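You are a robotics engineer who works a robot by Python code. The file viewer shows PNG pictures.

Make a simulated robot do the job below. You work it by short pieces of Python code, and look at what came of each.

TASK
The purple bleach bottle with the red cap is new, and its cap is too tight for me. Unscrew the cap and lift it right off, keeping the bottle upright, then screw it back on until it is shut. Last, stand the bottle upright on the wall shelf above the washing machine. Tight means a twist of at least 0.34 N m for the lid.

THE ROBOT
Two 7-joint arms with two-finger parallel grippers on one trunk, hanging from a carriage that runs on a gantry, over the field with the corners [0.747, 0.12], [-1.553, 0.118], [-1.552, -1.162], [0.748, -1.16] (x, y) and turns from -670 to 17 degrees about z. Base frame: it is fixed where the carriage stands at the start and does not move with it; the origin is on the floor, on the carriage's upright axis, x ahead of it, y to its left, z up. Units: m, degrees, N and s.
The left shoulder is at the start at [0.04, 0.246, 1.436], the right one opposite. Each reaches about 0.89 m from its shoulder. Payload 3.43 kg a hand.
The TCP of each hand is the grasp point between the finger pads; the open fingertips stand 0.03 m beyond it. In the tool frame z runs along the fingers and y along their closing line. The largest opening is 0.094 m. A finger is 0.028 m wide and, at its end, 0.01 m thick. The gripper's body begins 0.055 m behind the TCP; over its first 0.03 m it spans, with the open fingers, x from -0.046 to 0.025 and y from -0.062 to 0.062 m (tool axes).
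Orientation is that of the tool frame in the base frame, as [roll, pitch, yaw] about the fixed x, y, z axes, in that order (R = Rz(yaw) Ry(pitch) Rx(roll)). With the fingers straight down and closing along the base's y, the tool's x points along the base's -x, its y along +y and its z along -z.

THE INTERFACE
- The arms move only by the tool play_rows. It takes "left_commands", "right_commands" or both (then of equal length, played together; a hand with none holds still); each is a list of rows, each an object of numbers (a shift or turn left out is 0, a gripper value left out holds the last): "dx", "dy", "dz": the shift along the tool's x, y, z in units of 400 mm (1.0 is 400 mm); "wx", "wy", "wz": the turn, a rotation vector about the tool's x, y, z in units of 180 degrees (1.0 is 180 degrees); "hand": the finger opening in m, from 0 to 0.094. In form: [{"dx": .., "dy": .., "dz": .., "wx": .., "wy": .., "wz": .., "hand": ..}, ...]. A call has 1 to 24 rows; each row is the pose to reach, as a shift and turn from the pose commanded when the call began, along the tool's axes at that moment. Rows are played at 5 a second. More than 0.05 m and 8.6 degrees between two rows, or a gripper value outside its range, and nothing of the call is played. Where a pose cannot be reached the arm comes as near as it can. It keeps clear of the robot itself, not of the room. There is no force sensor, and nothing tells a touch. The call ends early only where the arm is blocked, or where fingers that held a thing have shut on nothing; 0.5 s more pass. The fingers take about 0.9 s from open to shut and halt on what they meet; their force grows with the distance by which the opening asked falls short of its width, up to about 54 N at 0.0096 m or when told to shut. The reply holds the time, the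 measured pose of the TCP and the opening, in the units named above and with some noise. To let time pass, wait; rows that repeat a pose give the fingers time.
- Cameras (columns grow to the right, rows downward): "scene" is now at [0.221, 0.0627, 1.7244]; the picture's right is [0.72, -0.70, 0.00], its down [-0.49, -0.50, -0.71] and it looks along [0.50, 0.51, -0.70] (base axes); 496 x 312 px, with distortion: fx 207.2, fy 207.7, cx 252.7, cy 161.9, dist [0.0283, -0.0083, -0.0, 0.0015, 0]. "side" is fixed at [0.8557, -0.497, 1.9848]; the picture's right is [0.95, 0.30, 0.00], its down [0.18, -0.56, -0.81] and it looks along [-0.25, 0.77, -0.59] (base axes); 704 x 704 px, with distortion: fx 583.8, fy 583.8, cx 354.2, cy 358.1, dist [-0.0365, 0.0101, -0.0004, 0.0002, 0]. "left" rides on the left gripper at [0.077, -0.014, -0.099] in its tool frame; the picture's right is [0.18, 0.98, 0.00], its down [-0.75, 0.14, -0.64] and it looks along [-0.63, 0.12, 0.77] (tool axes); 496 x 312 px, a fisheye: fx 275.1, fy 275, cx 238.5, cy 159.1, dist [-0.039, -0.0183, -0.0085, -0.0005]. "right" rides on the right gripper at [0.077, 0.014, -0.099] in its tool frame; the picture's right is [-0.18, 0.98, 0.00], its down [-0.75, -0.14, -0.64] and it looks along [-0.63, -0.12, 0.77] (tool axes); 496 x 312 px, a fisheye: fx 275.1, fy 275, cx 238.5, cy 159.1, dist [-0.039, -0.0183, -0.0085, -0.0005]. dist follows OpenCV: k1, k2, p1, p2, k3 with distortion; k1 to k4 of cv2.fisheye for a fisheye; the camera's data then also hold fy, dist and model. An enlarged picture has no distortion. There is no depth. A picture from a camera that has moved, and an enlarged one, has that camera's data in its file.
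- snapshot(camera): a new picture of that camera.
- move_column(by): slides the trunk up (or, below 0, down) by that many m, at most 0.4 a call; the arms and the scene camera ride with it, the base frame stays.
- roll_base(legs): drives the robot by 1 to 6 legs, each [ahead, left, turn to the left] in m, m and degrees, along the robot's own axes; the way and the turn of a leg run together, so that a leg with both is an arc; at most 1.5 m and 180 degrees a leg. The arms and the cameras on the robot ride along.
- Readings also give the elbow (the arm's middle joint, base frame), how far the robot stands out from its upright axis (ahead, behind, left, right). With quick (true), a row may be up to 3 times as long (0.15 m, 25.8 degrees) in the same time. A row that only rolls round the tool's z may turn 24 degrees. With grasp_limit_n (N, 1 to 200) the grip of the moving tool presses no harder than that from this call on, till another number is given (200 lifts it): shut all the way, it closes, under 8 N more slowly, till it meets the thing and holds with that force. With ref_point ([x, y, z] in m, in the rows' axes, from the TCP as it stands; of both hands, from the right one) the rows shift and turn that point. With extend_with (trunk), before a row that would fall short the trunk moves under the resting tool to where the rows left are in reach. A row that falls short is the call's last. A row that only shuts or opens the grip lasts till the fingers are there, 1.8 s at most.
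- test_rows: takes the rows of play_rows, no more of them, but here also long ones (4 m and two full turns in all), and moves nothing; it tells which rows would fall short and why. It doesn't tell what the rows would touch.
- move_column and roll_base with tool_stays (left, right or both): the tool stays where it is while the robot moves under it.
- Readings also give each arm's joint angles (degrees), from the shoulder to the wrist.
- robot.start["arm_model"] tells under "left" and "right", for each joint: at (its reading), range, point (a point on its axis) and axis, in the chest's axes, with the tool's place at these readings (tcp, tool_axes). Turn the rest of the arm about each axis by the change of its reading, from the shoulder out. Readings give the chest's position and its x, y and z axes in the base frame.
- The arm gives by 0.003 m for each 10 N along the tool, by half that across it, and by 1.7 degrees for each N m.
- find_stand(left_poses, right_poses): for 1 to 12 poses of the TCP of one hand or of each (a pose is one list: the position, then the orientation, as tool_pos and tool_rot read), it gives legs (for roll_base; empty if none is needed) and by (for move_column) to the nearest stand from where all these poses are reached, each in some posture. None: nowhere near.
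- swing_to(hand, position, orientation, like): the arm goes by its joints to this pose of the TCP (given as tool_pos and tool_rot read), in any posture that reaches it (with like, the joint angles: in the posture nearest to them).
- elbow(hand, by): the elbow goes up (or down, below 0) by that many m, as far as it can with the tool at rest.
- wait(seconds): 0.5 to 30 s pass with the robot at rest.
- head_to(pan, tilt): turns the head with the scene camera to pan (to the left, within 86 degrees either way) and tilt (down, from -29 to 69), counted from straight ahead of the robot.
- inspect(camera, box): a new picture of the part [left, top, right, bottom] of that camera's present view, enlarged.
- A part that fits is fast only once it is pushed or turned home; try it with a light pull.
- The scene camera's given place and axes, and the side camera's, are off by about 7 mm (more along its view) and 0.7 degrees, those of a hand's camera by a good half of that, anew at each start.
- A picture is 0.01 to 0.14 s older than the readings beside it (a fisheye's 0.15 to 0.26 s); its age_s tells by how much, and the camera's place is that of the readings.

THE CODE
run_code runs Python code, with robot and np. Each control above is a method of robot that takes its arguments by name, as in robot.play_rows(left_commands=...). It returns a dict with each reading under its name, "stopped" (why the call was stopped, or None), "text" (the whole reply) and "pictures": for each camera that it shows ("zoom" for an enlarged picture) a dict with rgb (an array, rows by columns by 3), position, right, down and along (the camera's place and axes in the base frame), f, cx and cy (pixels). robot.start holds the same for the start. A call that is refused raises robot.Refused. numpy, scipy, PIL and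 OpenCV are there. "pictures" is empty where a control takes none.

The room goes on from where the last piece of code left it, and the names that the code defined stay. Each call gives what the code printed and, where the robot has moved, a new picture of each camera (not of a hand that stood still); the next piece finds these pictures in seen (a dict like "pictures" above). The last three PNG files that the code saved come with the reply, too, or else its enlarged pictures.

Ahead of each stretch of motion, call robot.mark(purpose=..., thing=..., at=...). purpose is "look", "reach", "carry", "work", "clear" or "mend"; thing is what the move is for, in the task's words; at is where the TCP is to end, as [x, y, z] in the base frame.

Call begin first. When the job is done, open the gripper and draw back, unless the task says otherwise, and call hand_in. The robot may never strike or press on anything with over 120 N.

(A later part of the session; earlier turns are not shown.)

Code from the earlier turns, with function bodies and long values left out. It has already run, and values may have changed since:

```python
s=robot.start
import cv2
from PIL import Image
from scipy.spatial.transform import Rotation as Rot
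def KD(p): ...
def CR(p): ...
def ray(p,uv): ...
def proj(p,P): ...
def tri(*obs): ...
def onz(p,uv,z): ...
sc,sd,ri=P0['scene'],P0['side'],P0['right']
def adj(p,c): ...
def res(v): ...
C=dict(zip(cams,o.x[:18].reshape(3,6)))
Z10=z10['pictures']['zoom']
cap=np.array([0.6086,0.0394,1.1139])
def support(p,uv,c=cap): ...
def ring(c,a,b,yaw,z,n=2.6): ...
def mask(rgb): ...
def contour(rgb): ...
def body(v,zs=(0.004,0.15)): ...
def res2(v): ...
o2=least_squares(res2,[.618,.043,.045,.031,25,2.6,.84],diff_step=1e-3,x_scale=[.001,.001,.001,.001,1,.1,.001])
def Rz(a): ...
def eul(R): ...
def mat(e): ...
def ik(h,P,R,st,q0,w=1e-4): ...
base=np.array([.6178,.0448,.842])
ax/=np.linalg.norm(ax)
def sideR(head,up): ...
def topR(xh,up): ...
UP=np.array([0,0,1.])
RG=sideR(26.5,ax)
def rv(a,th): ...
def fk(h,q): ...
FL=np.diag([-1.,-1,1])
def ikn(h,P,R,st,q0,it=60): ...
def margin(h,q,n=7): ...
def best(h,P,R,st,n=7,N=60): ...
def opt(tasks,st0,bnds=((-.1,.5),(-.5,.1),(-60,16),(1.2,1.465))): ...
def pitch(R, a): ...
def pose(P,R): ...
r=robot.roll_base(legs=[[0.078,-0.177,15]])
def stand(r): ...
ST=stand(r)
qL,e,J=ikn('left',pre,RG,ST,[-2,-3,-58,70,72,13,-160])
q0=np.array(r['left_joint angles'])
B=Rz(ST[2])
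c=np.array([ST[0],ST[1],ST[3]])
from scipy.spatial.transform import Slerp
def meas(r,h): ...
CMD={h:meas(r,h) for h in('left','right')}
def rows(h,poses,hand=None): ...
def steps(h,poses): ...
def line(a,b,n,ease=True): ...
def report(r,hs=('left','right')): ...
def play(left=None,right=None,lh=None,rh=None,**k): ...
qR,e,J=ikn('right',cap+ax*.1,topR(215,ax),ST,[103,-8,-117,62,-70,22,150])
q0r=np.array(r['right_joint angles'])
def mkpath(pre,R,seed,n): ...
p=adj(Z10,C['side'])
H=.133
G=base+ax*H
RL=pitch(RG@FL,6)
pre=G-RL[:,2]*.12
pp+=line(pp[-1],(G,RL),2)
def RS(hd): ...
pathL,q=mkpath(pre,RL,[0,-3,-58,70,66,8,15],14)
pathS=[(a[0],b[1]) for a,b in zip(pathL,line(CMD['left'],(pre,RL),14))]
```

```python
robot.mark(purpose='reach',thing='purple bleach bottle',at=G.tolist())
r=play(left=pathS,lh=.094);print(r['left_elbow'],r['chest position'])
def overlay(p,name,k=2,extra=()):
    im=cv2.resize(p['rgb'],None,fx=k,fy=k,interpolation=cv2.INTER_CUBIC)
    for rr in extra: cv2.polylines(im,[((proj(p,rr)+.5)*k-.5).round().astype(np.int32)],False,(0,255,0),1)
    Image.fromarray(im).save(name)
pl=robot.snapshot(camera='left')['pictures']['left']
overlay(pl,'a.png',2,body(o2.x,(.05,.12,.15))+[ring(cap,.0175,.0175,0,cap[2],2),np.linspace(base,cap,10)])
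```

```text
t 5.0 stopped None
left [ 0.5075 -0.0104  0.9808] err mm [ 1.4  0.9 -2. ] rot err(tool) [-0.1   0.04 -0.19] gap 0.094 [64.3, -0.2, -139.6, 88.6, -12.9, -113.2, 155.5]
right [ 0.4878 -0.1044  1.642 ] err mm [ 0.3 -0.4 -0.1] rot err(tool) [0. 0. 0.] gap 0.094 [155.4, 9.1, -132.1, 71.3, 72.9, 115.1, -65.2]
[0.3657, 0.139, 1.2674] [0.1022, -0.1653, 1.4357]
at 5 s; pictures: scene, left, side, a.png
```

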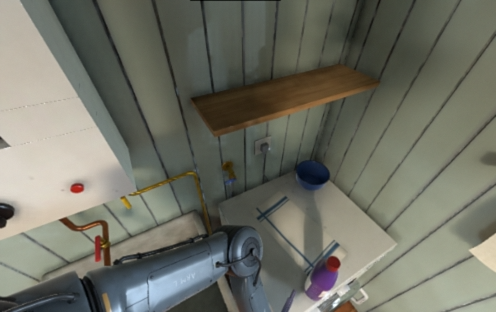

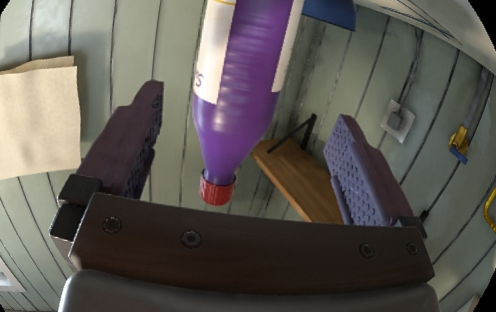

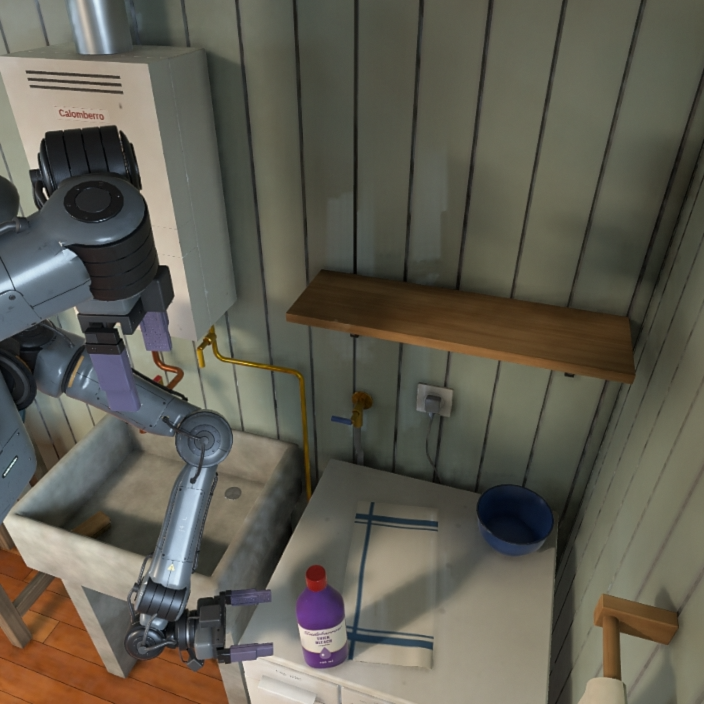

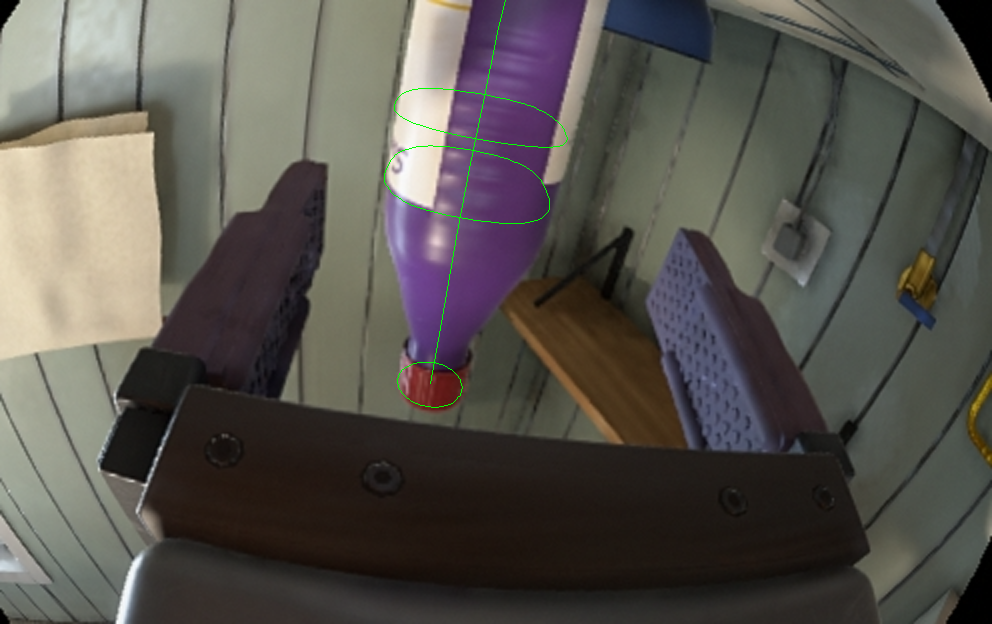

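```python
zz=robot.inspect(camera='left',box=[170,20,320,215]);zl=zz['pictures']['zoom']
overlay(zl,'a.png',2,body(o2.x,(.1,.15))+[ring(cap,.0175,.0175,0,cap[2],2),ring(cap-ax*.03,.0175,.0175,0,cap[2]-.03,2),np.linspace(base,cap,10)])
print(pl['position'],CMD['left'][0]+CMD['left'][1]@[.077,-.014,-.099])
def hit(p,uv):
    o,d=ray(p,uv);ts=np.linspace(0.05,1.5,8000);Q=(o+ts[:,None]*d-G)@RG
    f=(abs(Q[:,2])/.0438)**2.6+(abs(Q[:,1])/.0345)**2.6;i=np.argmax(f<1) if (f<1).any() else np.argmin(f);return Q[i],f.min()
for uv in((460,50),(438,205),(574,60),(553,182),(407,40),(593,70),(387,190),(560,182)):print(uv,hit(pl,np.array(uv)/2))
print(robot.test_rows(left_commands=rows('left',line(CMD['left'],(G,RL),6)))['text'])
print(robot.snapshot(camera='left').keys())
```

```text
[ 0.4211 -0.0698  0.9112] [ 0.4194 -0.0699  0.9124]
(460, 50) (array([-0.0363,  0.0132, -0.0424]), np.float64(0.07653908465594006))
(438, 205) (array([ 0.0198,  0.0111, -0.0428]), np.float64(0.04287471081427552))
(574, 60) (array([-0.0401, -0.0257, -0.0344]), np.float64(0.7433341316165326))
(553, 182) (array([ 0.0096, -0.0313, -0.0246]), np.float64(0.9749728540116985))
(407, 40) (array([-0.0349,  0.0327, -0.02  ]), np.float64(0.9525824541445614))
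(593, 70) (array([-0.0371, -0.0361, -0.0223]), np.float64(1.2977265111885654))
(387, 190) (array([ 0.0243,  0.0314, -0.0244]), np.float64(0.88394276357056))
(560, 182) (array([ 0.0102, -0.0348, -0.0212]), np.float64(1.1747621499298084))
every row is in reach
dict_keys(['stopped', 'text', 'taken', 'pictures'])
at 5 s; pictures: scene, side, a.png
```

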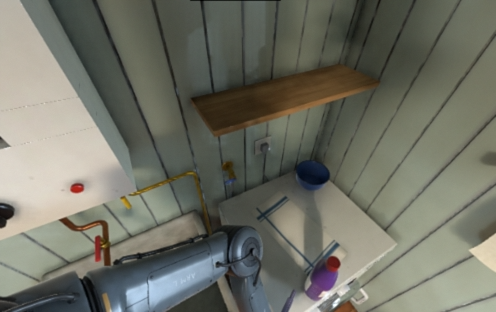

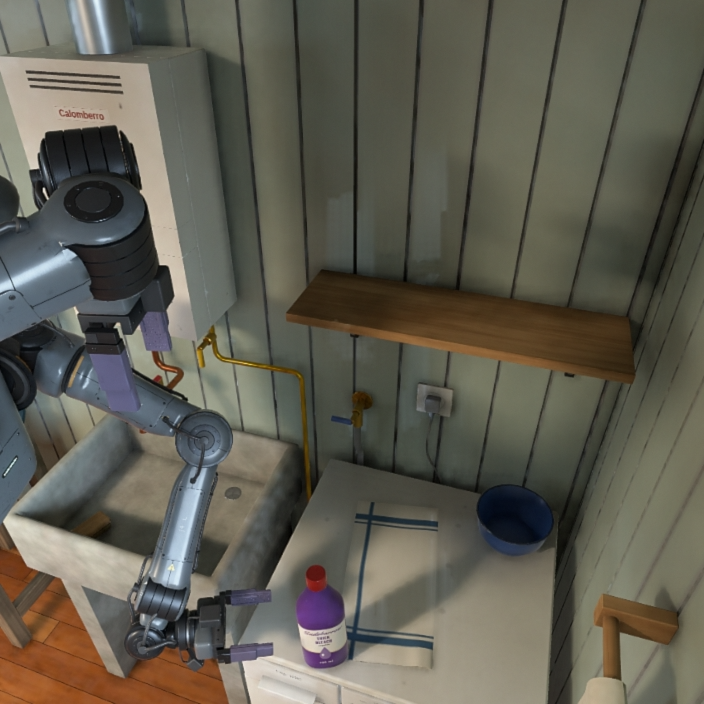

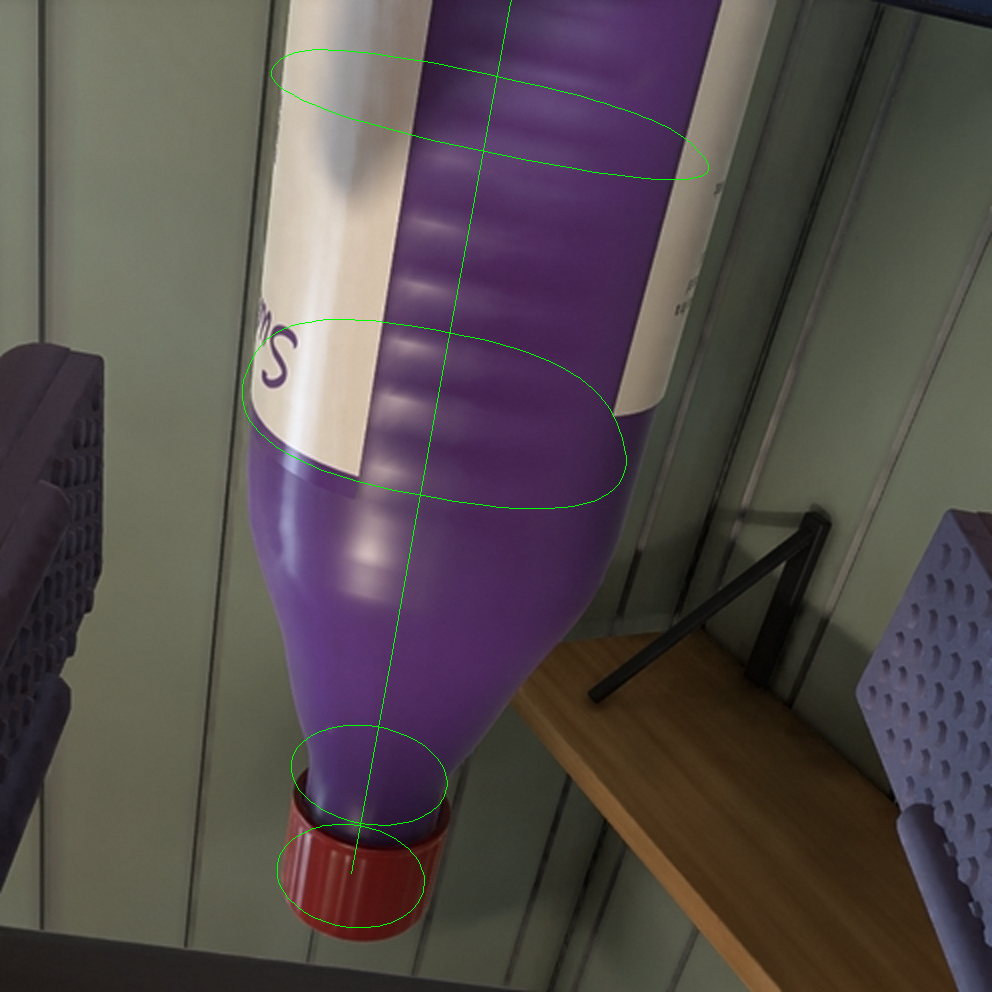

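```python
G2=G+RL[:,1]*.0012-RG[:,2]*.003
pth=line(CMD['left'],(G2,RL),7)
r=play(left=pth+[pth[-1]],lh=[.094]*7+[0],grasp_limit_n=45);print(r['left_elbow'],r['chest position'])
za=robot.inspect(camera='side',box=[255,550,385,680])['pictures']['zoom']
zb=robot.inspect(camera='scene',box=[285,250,365,305])['pictures']['zoom']
CS=np.r_[Rz(15.3)@C['scene'][:3],Rz(15.3)@C['scene'][3:]]
ex=body(o2.x,(.004,))+[ring(cap,.0175,.0175,0,cap[2],2)]
overlay(adj(za,C['side']),'a.png',1,ex);overlay(adj(zb,CS),'b.png',2,ex)
```

```text
t 8.1 stopped None
left [0.6122 0.0411 0.9736] err mm [ 2.1 -0.8 -1.2] rot err(tool) [-0.    0.14 -0.22] gap 0.0735 [68.7, -0.6, -142.4, 74.7, -11.1, -95.6, 156.1]
right [ 0.4879 -0.1043  1.642 ] err mm [ 0.4 -0.3 -0.1] rot err(tool) [0. 0. 0.] gap 0.094 [155.4, 9.2, -132.1, 71.3, 72.9, 115.1, -65.2]
[0.3744, 0.1397, 1.288] [0.1022, -0.1652, 1.4357]
at 8 s; pictures: scene, left, side, a.png, b.png
```

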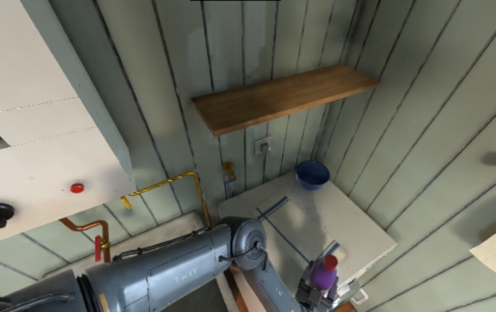

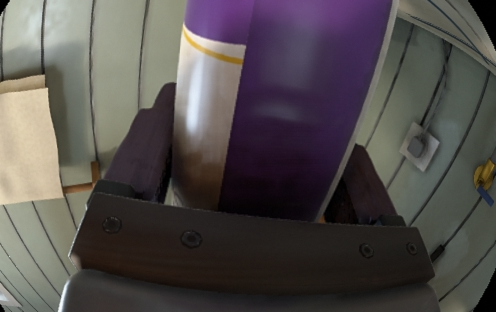

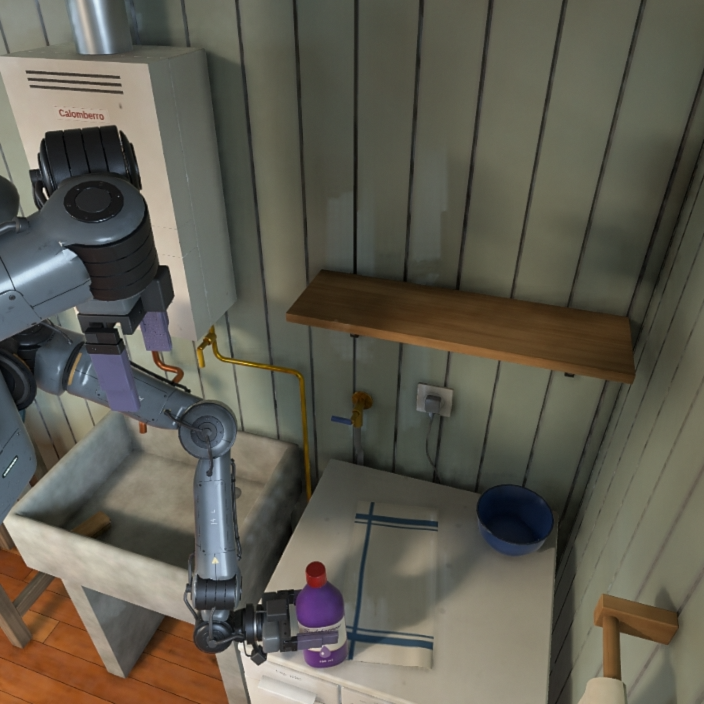

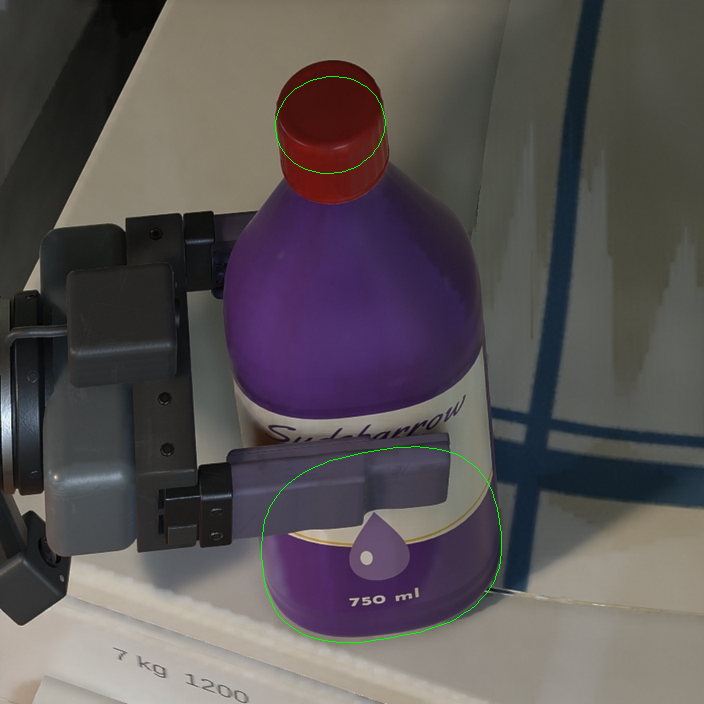

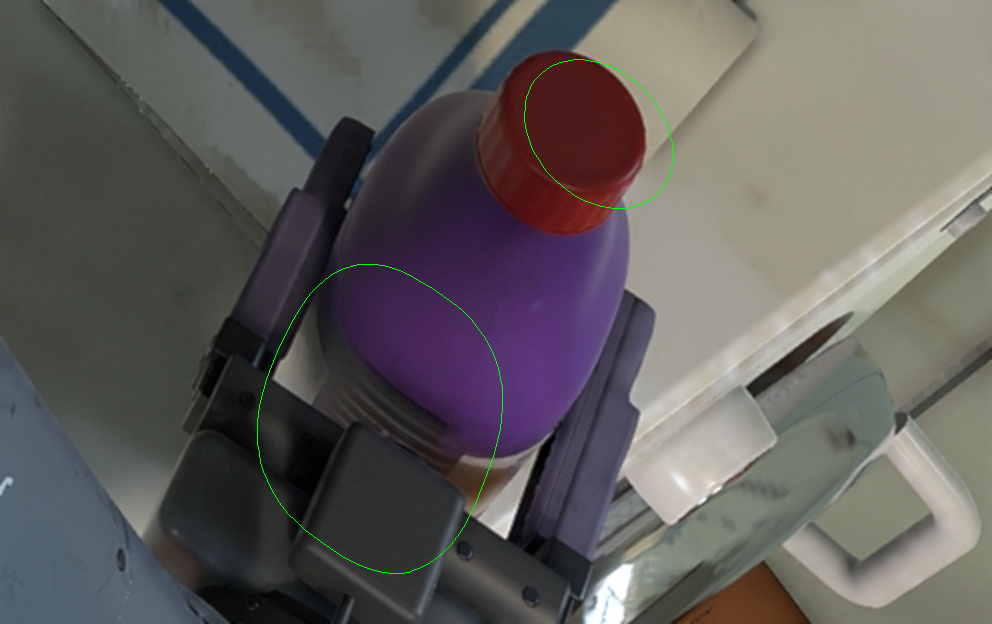

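```python
r=robot.wait(seconds=.5);report(r)
za=robot.inspect(camera='side',box=[255,550,385,680])['pictures']['zoom']
zb=robot.inspect(camera='scene',box=[285,250,365,305])['pictures']['zoom']
overlay(adj(za,C['side']),'a.png',1,ex);overlay(adj(zb,CS),'b.png',2,ex)
pl=robot.snapshot(camera='left')['pictures']['left']
overlay(pl,'c.png',2,body(o2.x,(.05,.08,.12)))
```

```text
t 8.6 stopped None
left [0.6123 0.041  0.9736] err mm [ 2.2 -0.9 -1.2] rot err(tool) [ 0.2   0.04 -0.21] gap 0.0735 [68.7, -0.6, -142.4, 74.7, -11.1, -95.6, 156.1]
right [ 0.4879 -0.1043  1.6421] err mm [ 0.4 -0.3  0. ] rot err(tool) [0. 0. 0.] gap 0.094 [155.4, 9.2, -132.1, 71.3, 72.9, 115.1, -65.2]
at 9 s; pictures: scene, side, a.png, b.png, c.png
```

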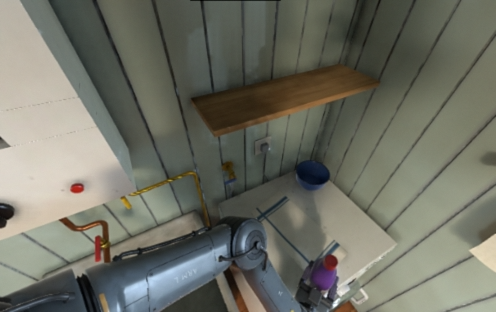

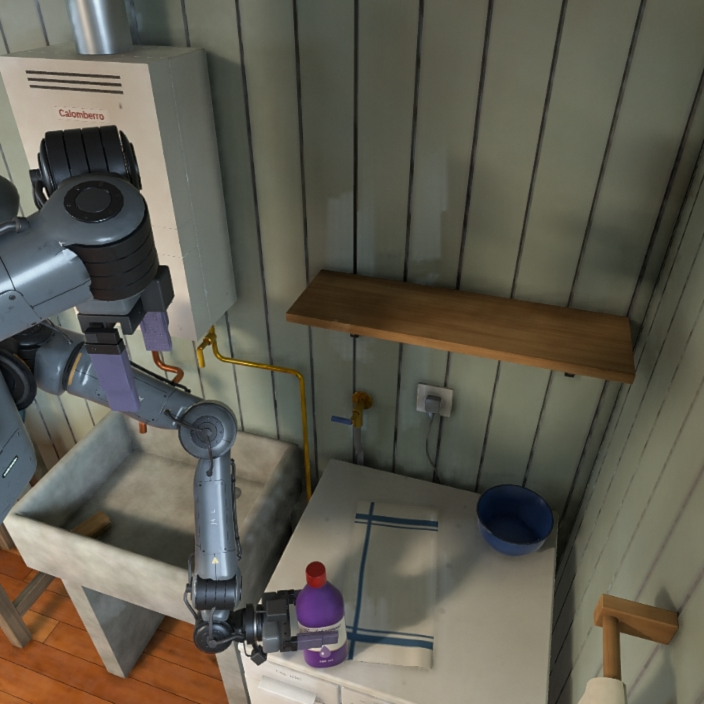

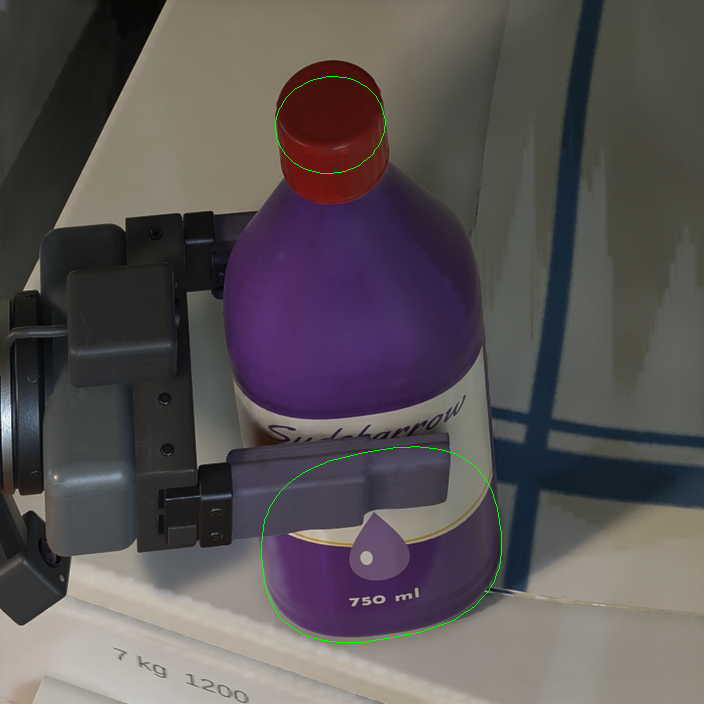

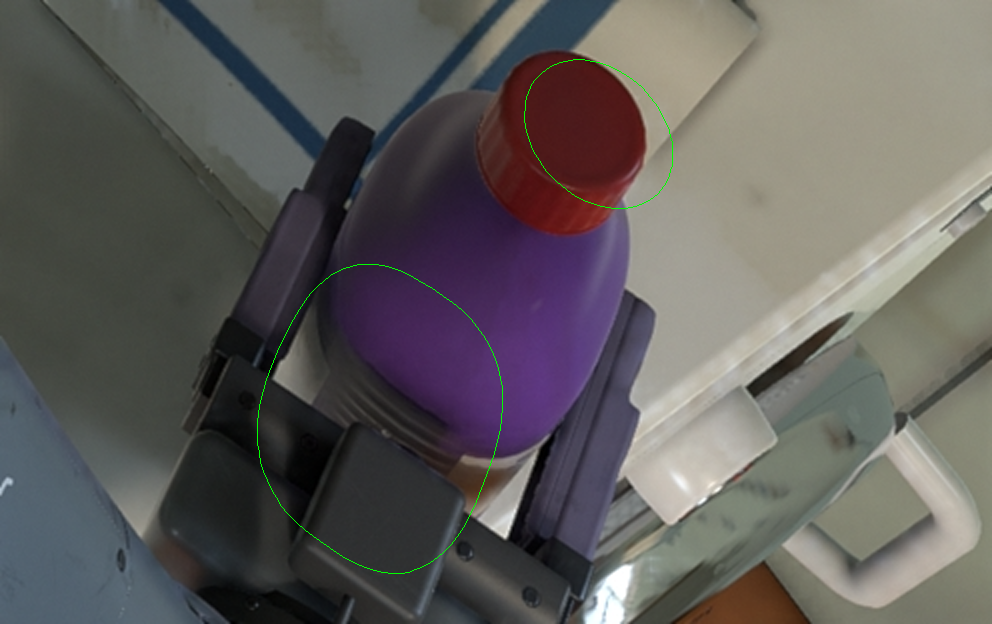

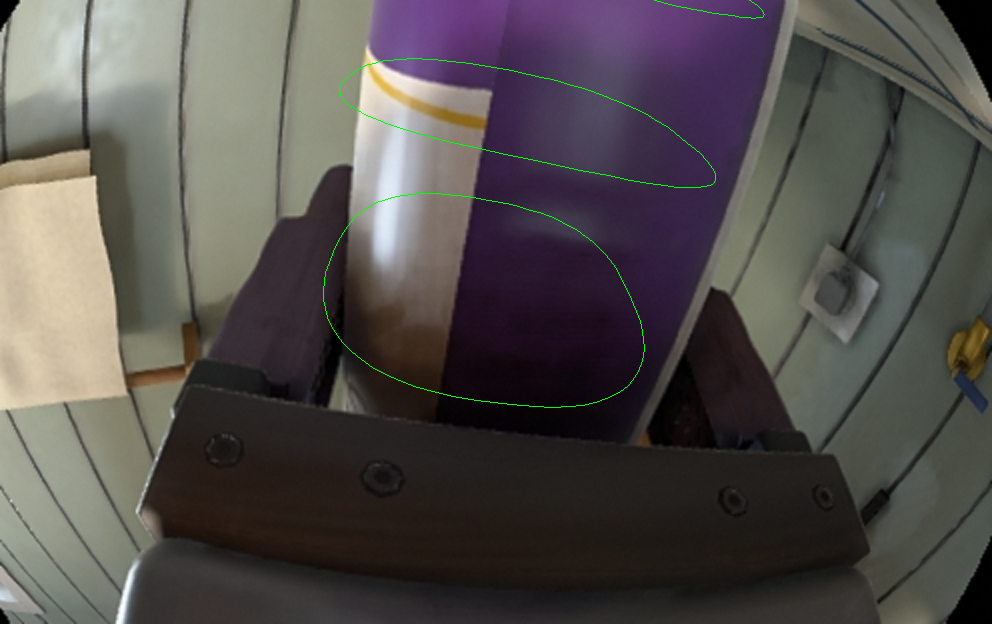

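```python
print('cap now',tri((adj(za,C['side']),(330,104)),(adj(zb,CS),(287.5,60))))
def toolcam(h,p):
    sgn=1 if h=='left' else -1
    q=dict(p);R0=mat(s[h+'_tool_rot']);p0=s['pictures'][h]
    q['position']=np.array([.077,-.014*sgn,-.099])
    for k in('right','down','along'):q[k]=R0.T@p0[k]
    return q
for h in('left','right'):
    print(h,mat(s[h+'_tool_rot']).T@(s['pictures'][h]['position']-s[h+'_tool_pos']))
TL=toolcam('left',pl);TR=toolcam('right',ri)
def onx(p,uv,x):
    o,d=ray(p,uv);return o+d*(x-o[0])/d[0]
for uv in((223,450),(382,477),(733,501),(824,496)):print('L',onx(TL,np.array(uv)/2-.25,.02))
for uv in((80,233),(128,233),(300,217.5),(373,205.5)):print('R',onx(TR,np.array(uv),.02))
def tang(p,uv,c0,a):
    o,d=ray(p,uv);n=np.cross(d,a);n/=np.linalg.norm(n);t=np.linalg.lstsq(np.c_[d,-a],c0-o,rcond=None)[0];return round((o-c0)@n,4),n.round(2),t.round(3)
pL,RLm=meas(r,'left')
for uv in((372,10),(360,100),(350,200),(344,300),(798,30),(768,130),(727,240),(680,350)):print(uv,tang(TL,np.array(uv)/2,RLm.T@(G-pL),RLm.T@ax))
fing=[np.array([pL+RLm@[x,sy*.0368,z] for x,z in((-.014,-.04),(-.014,.03),(.014,.03),(.014,-.04))]) for sy in(-1,1)]
overlay(adj(za,C['side']),'a.png',1,fing);overlay(adj(zb,CS),'b.png',2,fing)
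```

```text
cap now (array([0.6059, 0.0447, 1.1147]), [0.0008, 0.0008])
left [ 0.0778 -0.0142 -0.1002]
right [ 0.0774  0.0154 -0.0986]
L [ 0.02   -0.0357 -0.0624]
L [ 0.02   -0.0152 -0.0623]
L [ 0.02    0.0343 -0.0627]
L [ 0.02    0.0547 -0.0626]
R [ 0.02   -0.0499 -0.0562]
R [ 0.02   -0.0297 -0.0565]
R [ 0.02    0.0194 -0.0565]
R [ 0.02    0.0397 -0.0568]
(372, 10) (np.float64(0.0317), array([ 0.02, -0.99, -0.16]), array([ 0.104, -0.062]))
(360, 100) (np.float64(0.0314), array([ 0.02, -0.99, -0.15]), array([ 0.107, -0.044]))
(350, 200) (np.float64(0.0312), array([ 0.02, -0.99, -0.15]), array([ 0.113, -0.023]))
(344, 300) (np.float64(0.0307), array([ 0.02, -0.99, -0.15]), array([0.125, 0.001]))
(798, 30) (np.float64(-0.0467), array([-0.05, -0.84,  0.55]), array([ 0.099, -0.079]))
(768, 130) (np.float64(-0.0464), array([-0.05, -0.84,  0.54]), array([ 0.099, -0.06 ]))
(727, 240) (np.float64(-0.0462), array([-0.05, -0.84,  0.54]), array([ 0.103, -0.037]))
(680, 350) (np.float64(-0.0464), array([-0.05, -0.84,  0.54]), array([ 0.113, -0.012]))
at 9 s; pictures: a.png, b.png
```

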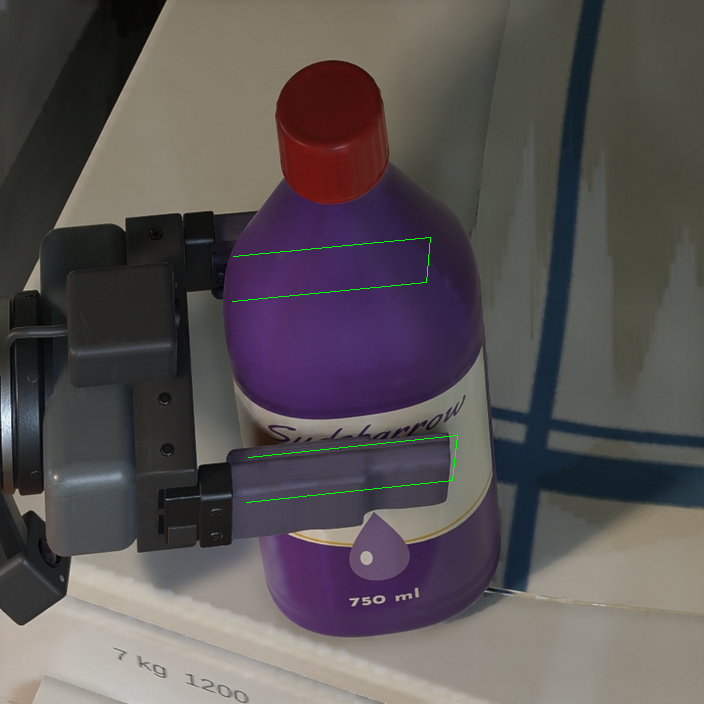

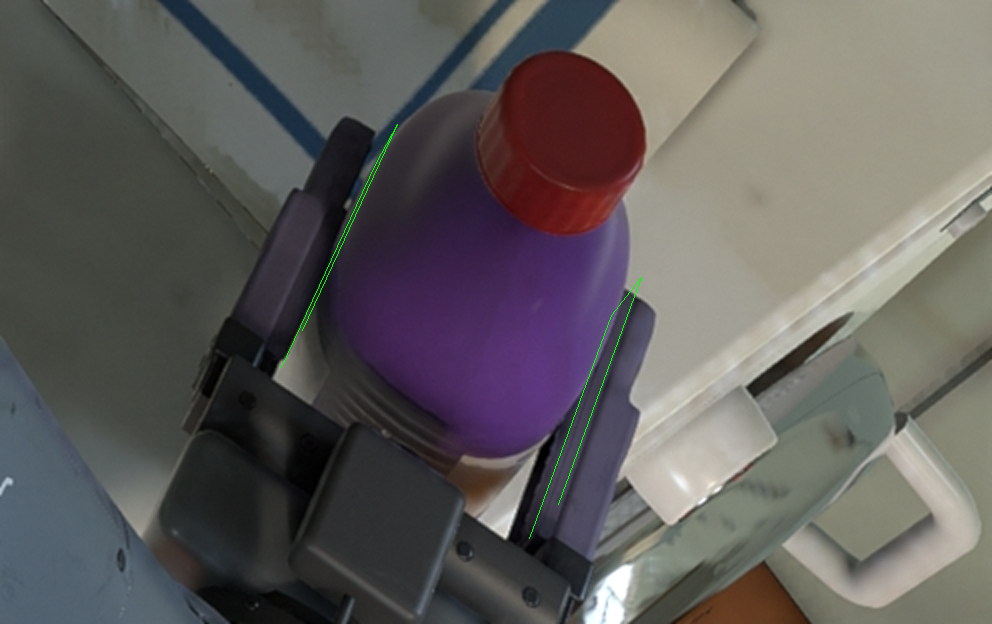

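```python
cap0=cap.copy();ax0=ax.copy()
cap=np.array([.6059,.0437,1.115]);ax=np.array([-.037,-.013,1.]);ax/=np.linalg.norm(ax)
hov=cap+ax*.075;XH=200
qR,e,J=ikn('right',hov,topR(XH,ax),ST,[103,-8,-117,62,-70,22,155]);print(qR,e,J[3])
robot.mark(purpose='reach',thing='red cap',at=cap.tolist())
r=robot.swing_to(hand='right',position=hov.tolist(),orientation=eul(topR(XH,ax)),like=qR.tolist())
CMD['right']=(hov,topR(XH,ax));report(r);print(r['text'])
za=robot.inspect(camera='side',box=[255,490,385,620])['pictures']['zoom']
zb=robot.inspect(camera='scene',box=[290,225,390,290])['pictures']['zoom']
def fingers(r,h):
    p,R=meas(r,h);g=r[h+'_finger_gap']/2
    return [np.array([p+R@[x,sy*g,z] for x,z in((-.014,-.04),(-.014,.03),(.014,.03),(.014,-.04))]) for sy in(-1,1)]
def circ(c,a,rad):
    u=np.cross(a,[0,1,0]);u/=np.linalg.norm(u);v=np.cross(a,u);t=np.linspace(0,2*np.pi,60)[:,None];return c+rad*(np.cos(t)*u+np.sin(t)*v)
ex=fingers(r,'right')+[circ(cap,ax,.017),circ(cap-ax*.028,ax,.0177)]
pr=robot.snapshot(camera='right')['pictures']['right']
overlay(adj(za,C['side']),'a.png',1,ex);overlay(adj(zb,CS),'b.png',2,ex);overlay(pr,'c.png',2,ex)
```

```text
[ 105.5391   -8.6932 -113.3431   64.3091  -72.3206   22.7409  159.1656] 7.795488851105349e-06 [ 0.4948 -0.23    1.5119]
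t 13.5 stopped None
left [0.6124 0.0409 0.9736] err mm [ 2.3 -1.  -1.2] rot err(tool) [ 0.2  -0.06 -0.21] gap 0.0735 [68.7, -0.7, -142.5, 74.5, -11.1, -95.6, 156.2]
right [0.6035 0.0416 1.1897] err mm [ 0.4 -1.1 -0.2] rot err(tool) [-0.23 -0.25 -0.2 ] gap 0.094 [104.1, -8.4, -111.2, 63.3, -74.1, 20.7, 157.7]
t: 13.5
left_tool_pos: [0.6124, 0.0409, 0.9736]
left_tool_rot: [-178.9, 86.3, -152.6]
left_finger_gap: 0.0735
left_joint angles: [68.7, -0.7, -142.5, 74.5, -11.1, -95.6, 156.2]
left_elbow: [0.3744, 0.1397, 1.288]
right_tool_pos: [0.6035, 0.0416, 1.1897]
right_tool_rot: [179.8, 2.5, -159.8]
right_finger_gap: 0.094
right_joint angles: [104.1, -8.4, -111.2, 63.3, -74.1, 20.7, 157.7]
right_elbow: [0.4947, -0.2313, 1.505]
trunk travel left (down, up): [-0.749, 0.032]
robot x, y, heading: [0.1058, -0.1676, 15.2]
stands out: [0.586, 0.094, 0.315, 0.311]
chest position: [0.1014, -0.1656, 1.4361]
chest axes: [[0.9645, 0.264, 0.0], [-0.264, 0.9645, 0.0], [0.0, 0.0, 1.0]]
head pan, tilt: [45.8, 44.7]
at 14 s; pictures: scene, right, side, a.png, b.png, c.png
```

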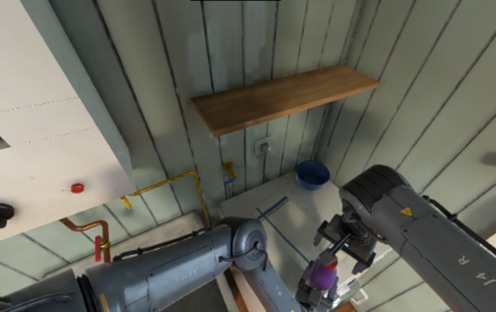

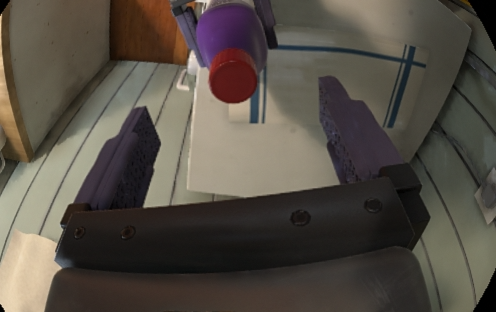

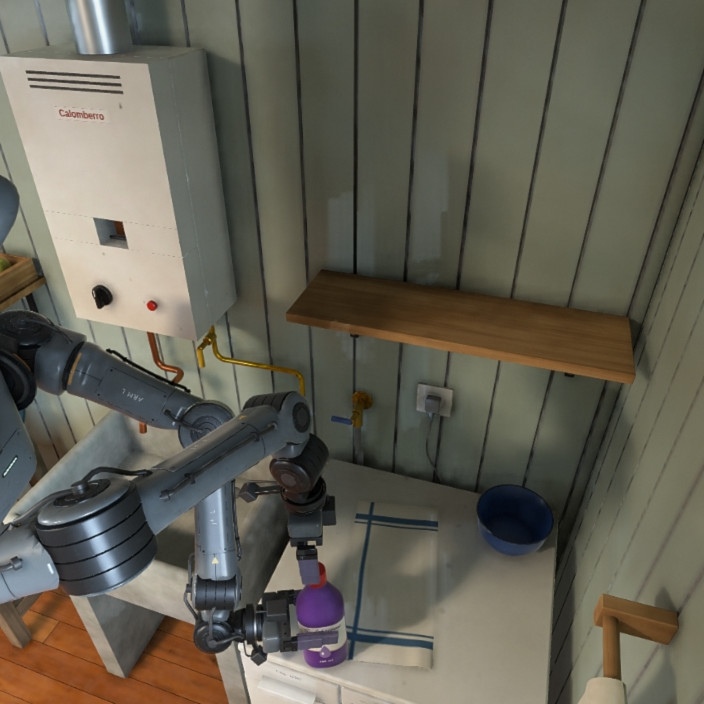

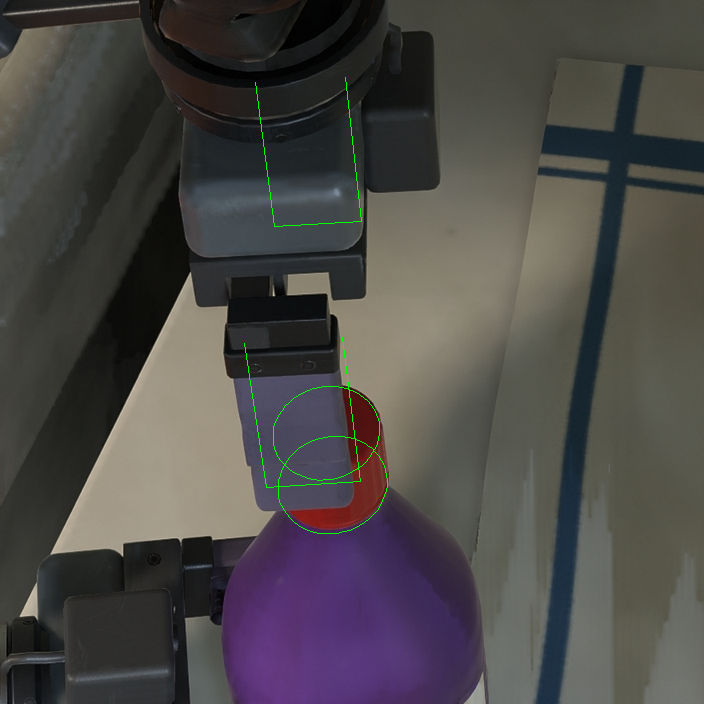

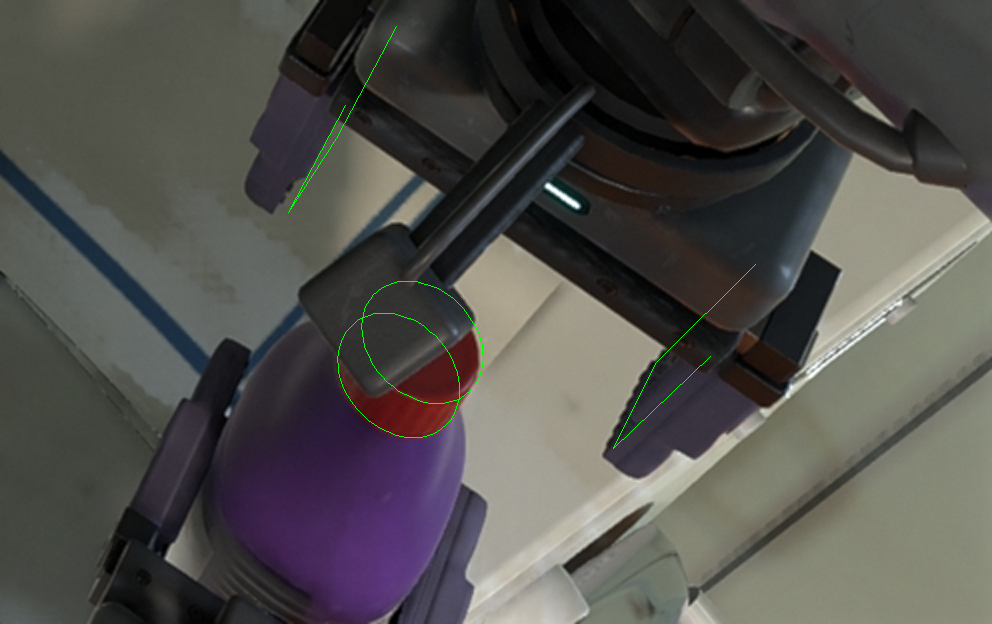

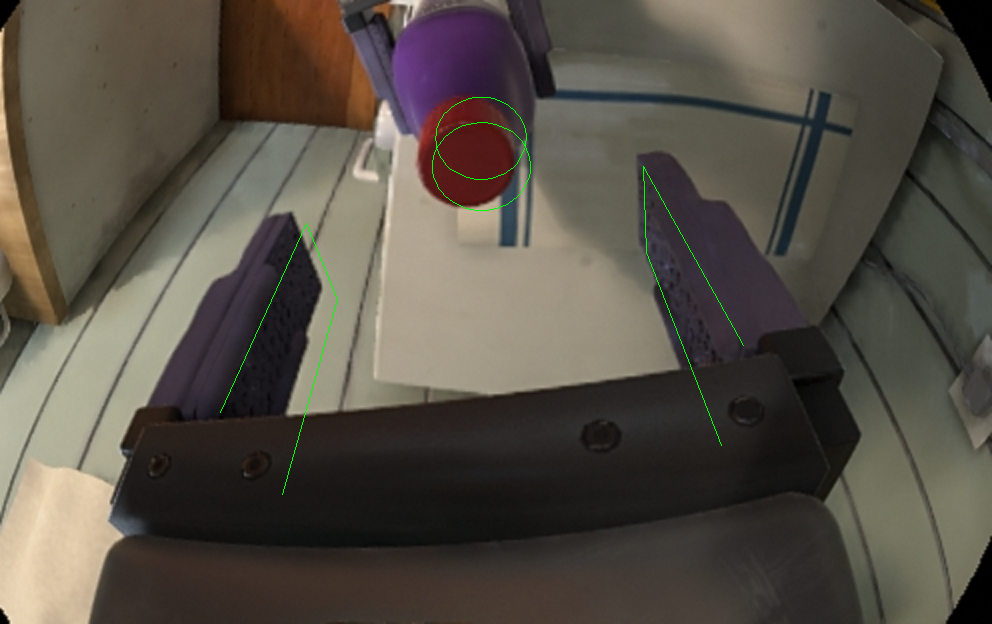

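```python
BIAS=np.array([.0036,-.0005,0])
cap=cap+BIAS
CSD=C['side']+np.r_[BIAS,0,0,0];CSC=CS+np.r_[BIAS,0,0,0]
TC=cap+ax*.007
pth=line(CMD['right'],(TC,topR(XH,ax)),5)
print(robot.test_rows(right_commands=rows('right',pth+[(TC,topR(XH+a,ax)) for a in range(20,180,20)]))['text'])
r=play(right=pth,rh=[.08,.066,.056,.05,.05])
def look(r,c=None,sb=[255,520,375,640],cb=[290,235,370,290]):
    global za,zb,pr
    c=cap if c is None else c
    za=adj(robot.inspect(camera='side',box=sb)['pictures']['zoom'],CSD)
    zb=adj(robot.inspect(camera='scene',box=cb)['pictures']['zoom'],CSC)
    pr=robot.inspect(camera='right',box=[150,50,330,215])['pictures']['zoom']
    ex=fingers(r,'right')+[circ(c,ax,.017),circ(c-ax*.028,ax,.0177)]
    overlay(za,'a.png',1,ex);overlay(zb,'b.png',2,ex);overlay(pr,'c.png',2,ex)
look(r)
```

```text
every row is in reach
t 15.0 stopped None
left [0.6124 0.0409 0.9736] err mm [ 2.3 -1.  -1.2] rot err(tool) [-0.    0.04 -0.23] gap 0.0735 [68.7, -0.7, -142.5, 74.5, -11.1, -95.6, 156.2]
right [0.6102 0.0433 1.122 ] err mm [1.  0.2 0. ] rot err(tool) [-0.23  0.05 -0.1 ] gap 0.0501 [96.7, -10.2, -114.6, 58.3, -70.0, 17.0, 155.8]
at 15 s; pictures: scene, right, side, a.png, b.png, c.png
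```

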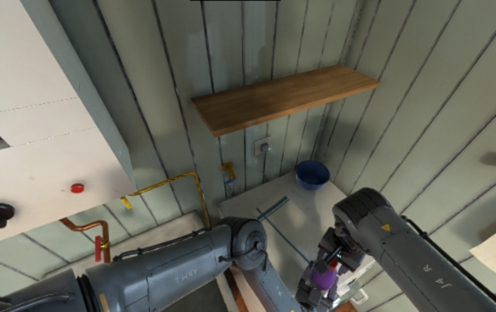

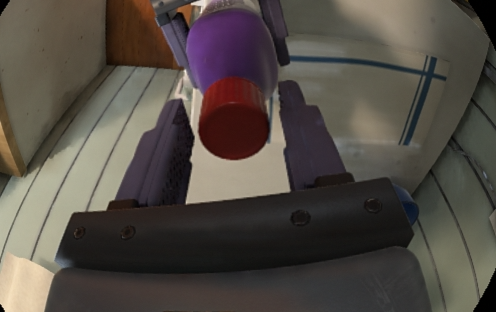

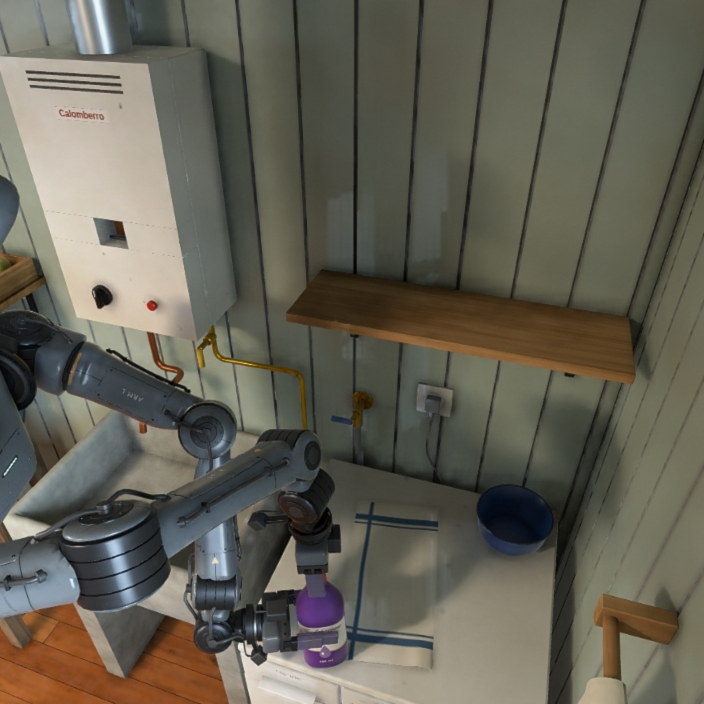

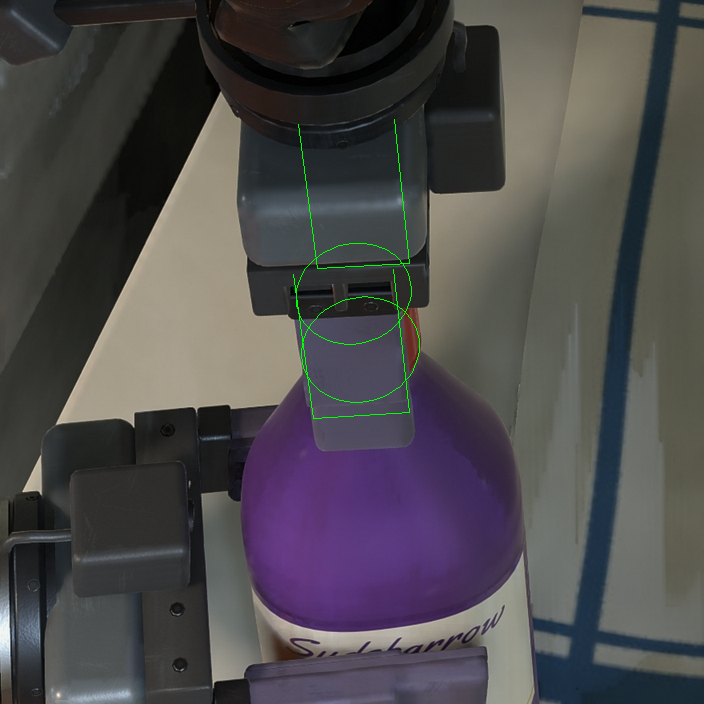

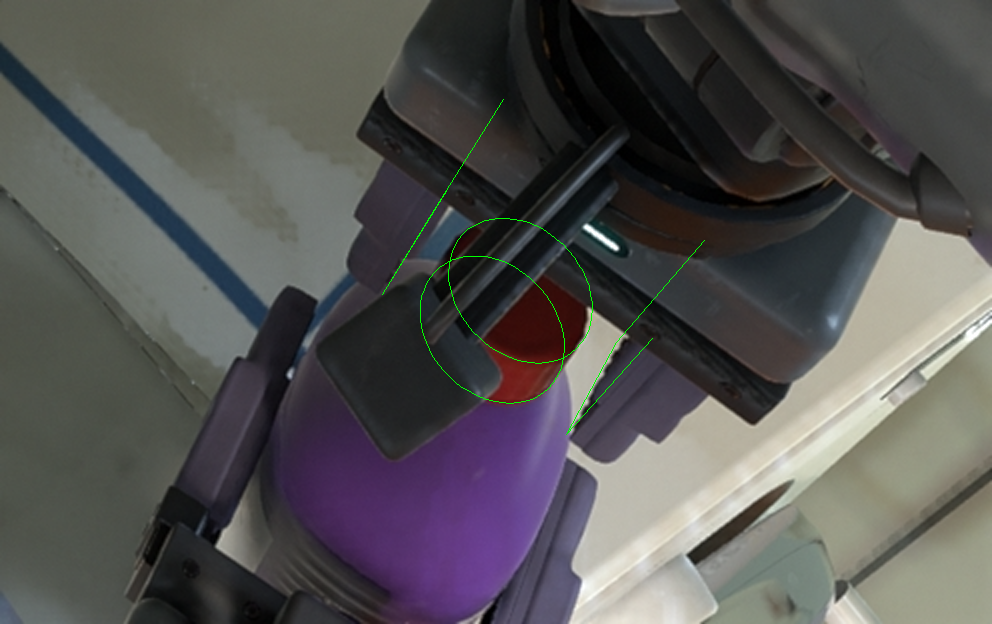

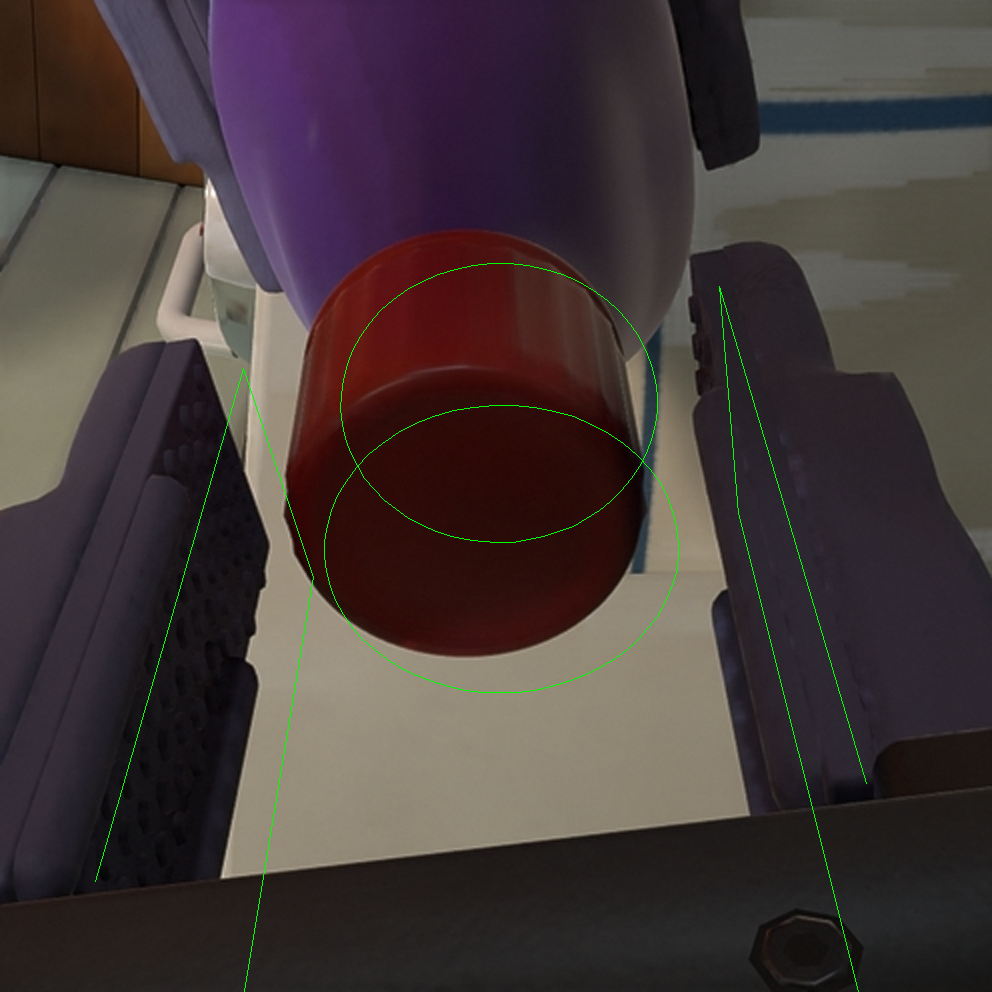

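```python
r=play(right=[CMD['right']],rh=0)
c0=robot.inspect(camera='right',box=[180,65,290,170])['pictures']['zoom']['rgb'];l0=robot.snapshot(camera='left')['pictures']['left']['rgb']
robot.mark(purpose='work',thing='red cap: unscrew',at=(TC+ax*.003).tolist())
PITCH=.003
def scr(a,dz=0):return (TC+ax*(PITCH*a/360+dz),topR(XH+a,ax))
Rtop=topR(XH,ax)
def scr(a,dz=0):return (TC+ax*(PITCH*a/360+dz),Rtop@Rz(-a))
r=play(right=[scr(a) for a in(3,8,15,23,31,39,47)])
c1=robot.inspect(camera='right',box=[180,65,290,170])['pictures']['zoom']['rgb'];l1=robot.snapshot(camera='left')['pictures']['left']['rgb']
def bright(a):return (255*(a/255.)**.6).astype(np.uint8)
Image.fromarray(bright(np.vstack([np.hstack([c0,c1]),np.hstack([l0,l1])]))).save('a.png')
```

```text
t 16.0 stopped None
left [0.6124 0.0408 0.9736] err mm [ 2.3 -1.1 -1.2] rot err(tool) [ 0.09 -0.06 -0.03] gap 0.0735 [68.7, -0.6, -142.6, 74.5, -11.2, -95.6, 156.1]
right [0.6097 0.0446 1.122 ] err mm [0.5 1.5 0. ] rot err(tool) [-0.33  0.05 -0.1 ] gap 0.0345 [96.7, -10.1, -114.4, 58.4, -70.0, 16.9, 155.8]
t 17.8 stopped None
left [0.612  0.0411 0.9736] err mm [ 1.9 -0.8 -1.2] rot err(tool) [-0.02 -0.09  0.36] gap 0.0735 [68.7, -0.6, -142.4, 74.7, -11.4, -95.9, 155.8]
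right [0.6098 0.0431 1.1221] err mm [ 0.6 -0.  -0.3] rot err(tool) [-0.56  0.32  0.11] gap 0.0345 [101.7, -11.9, -123.3, 61.5, -62.0, 25.0, 115.2]
at 18 s; pictures: scene, right, left, side, a.png
```

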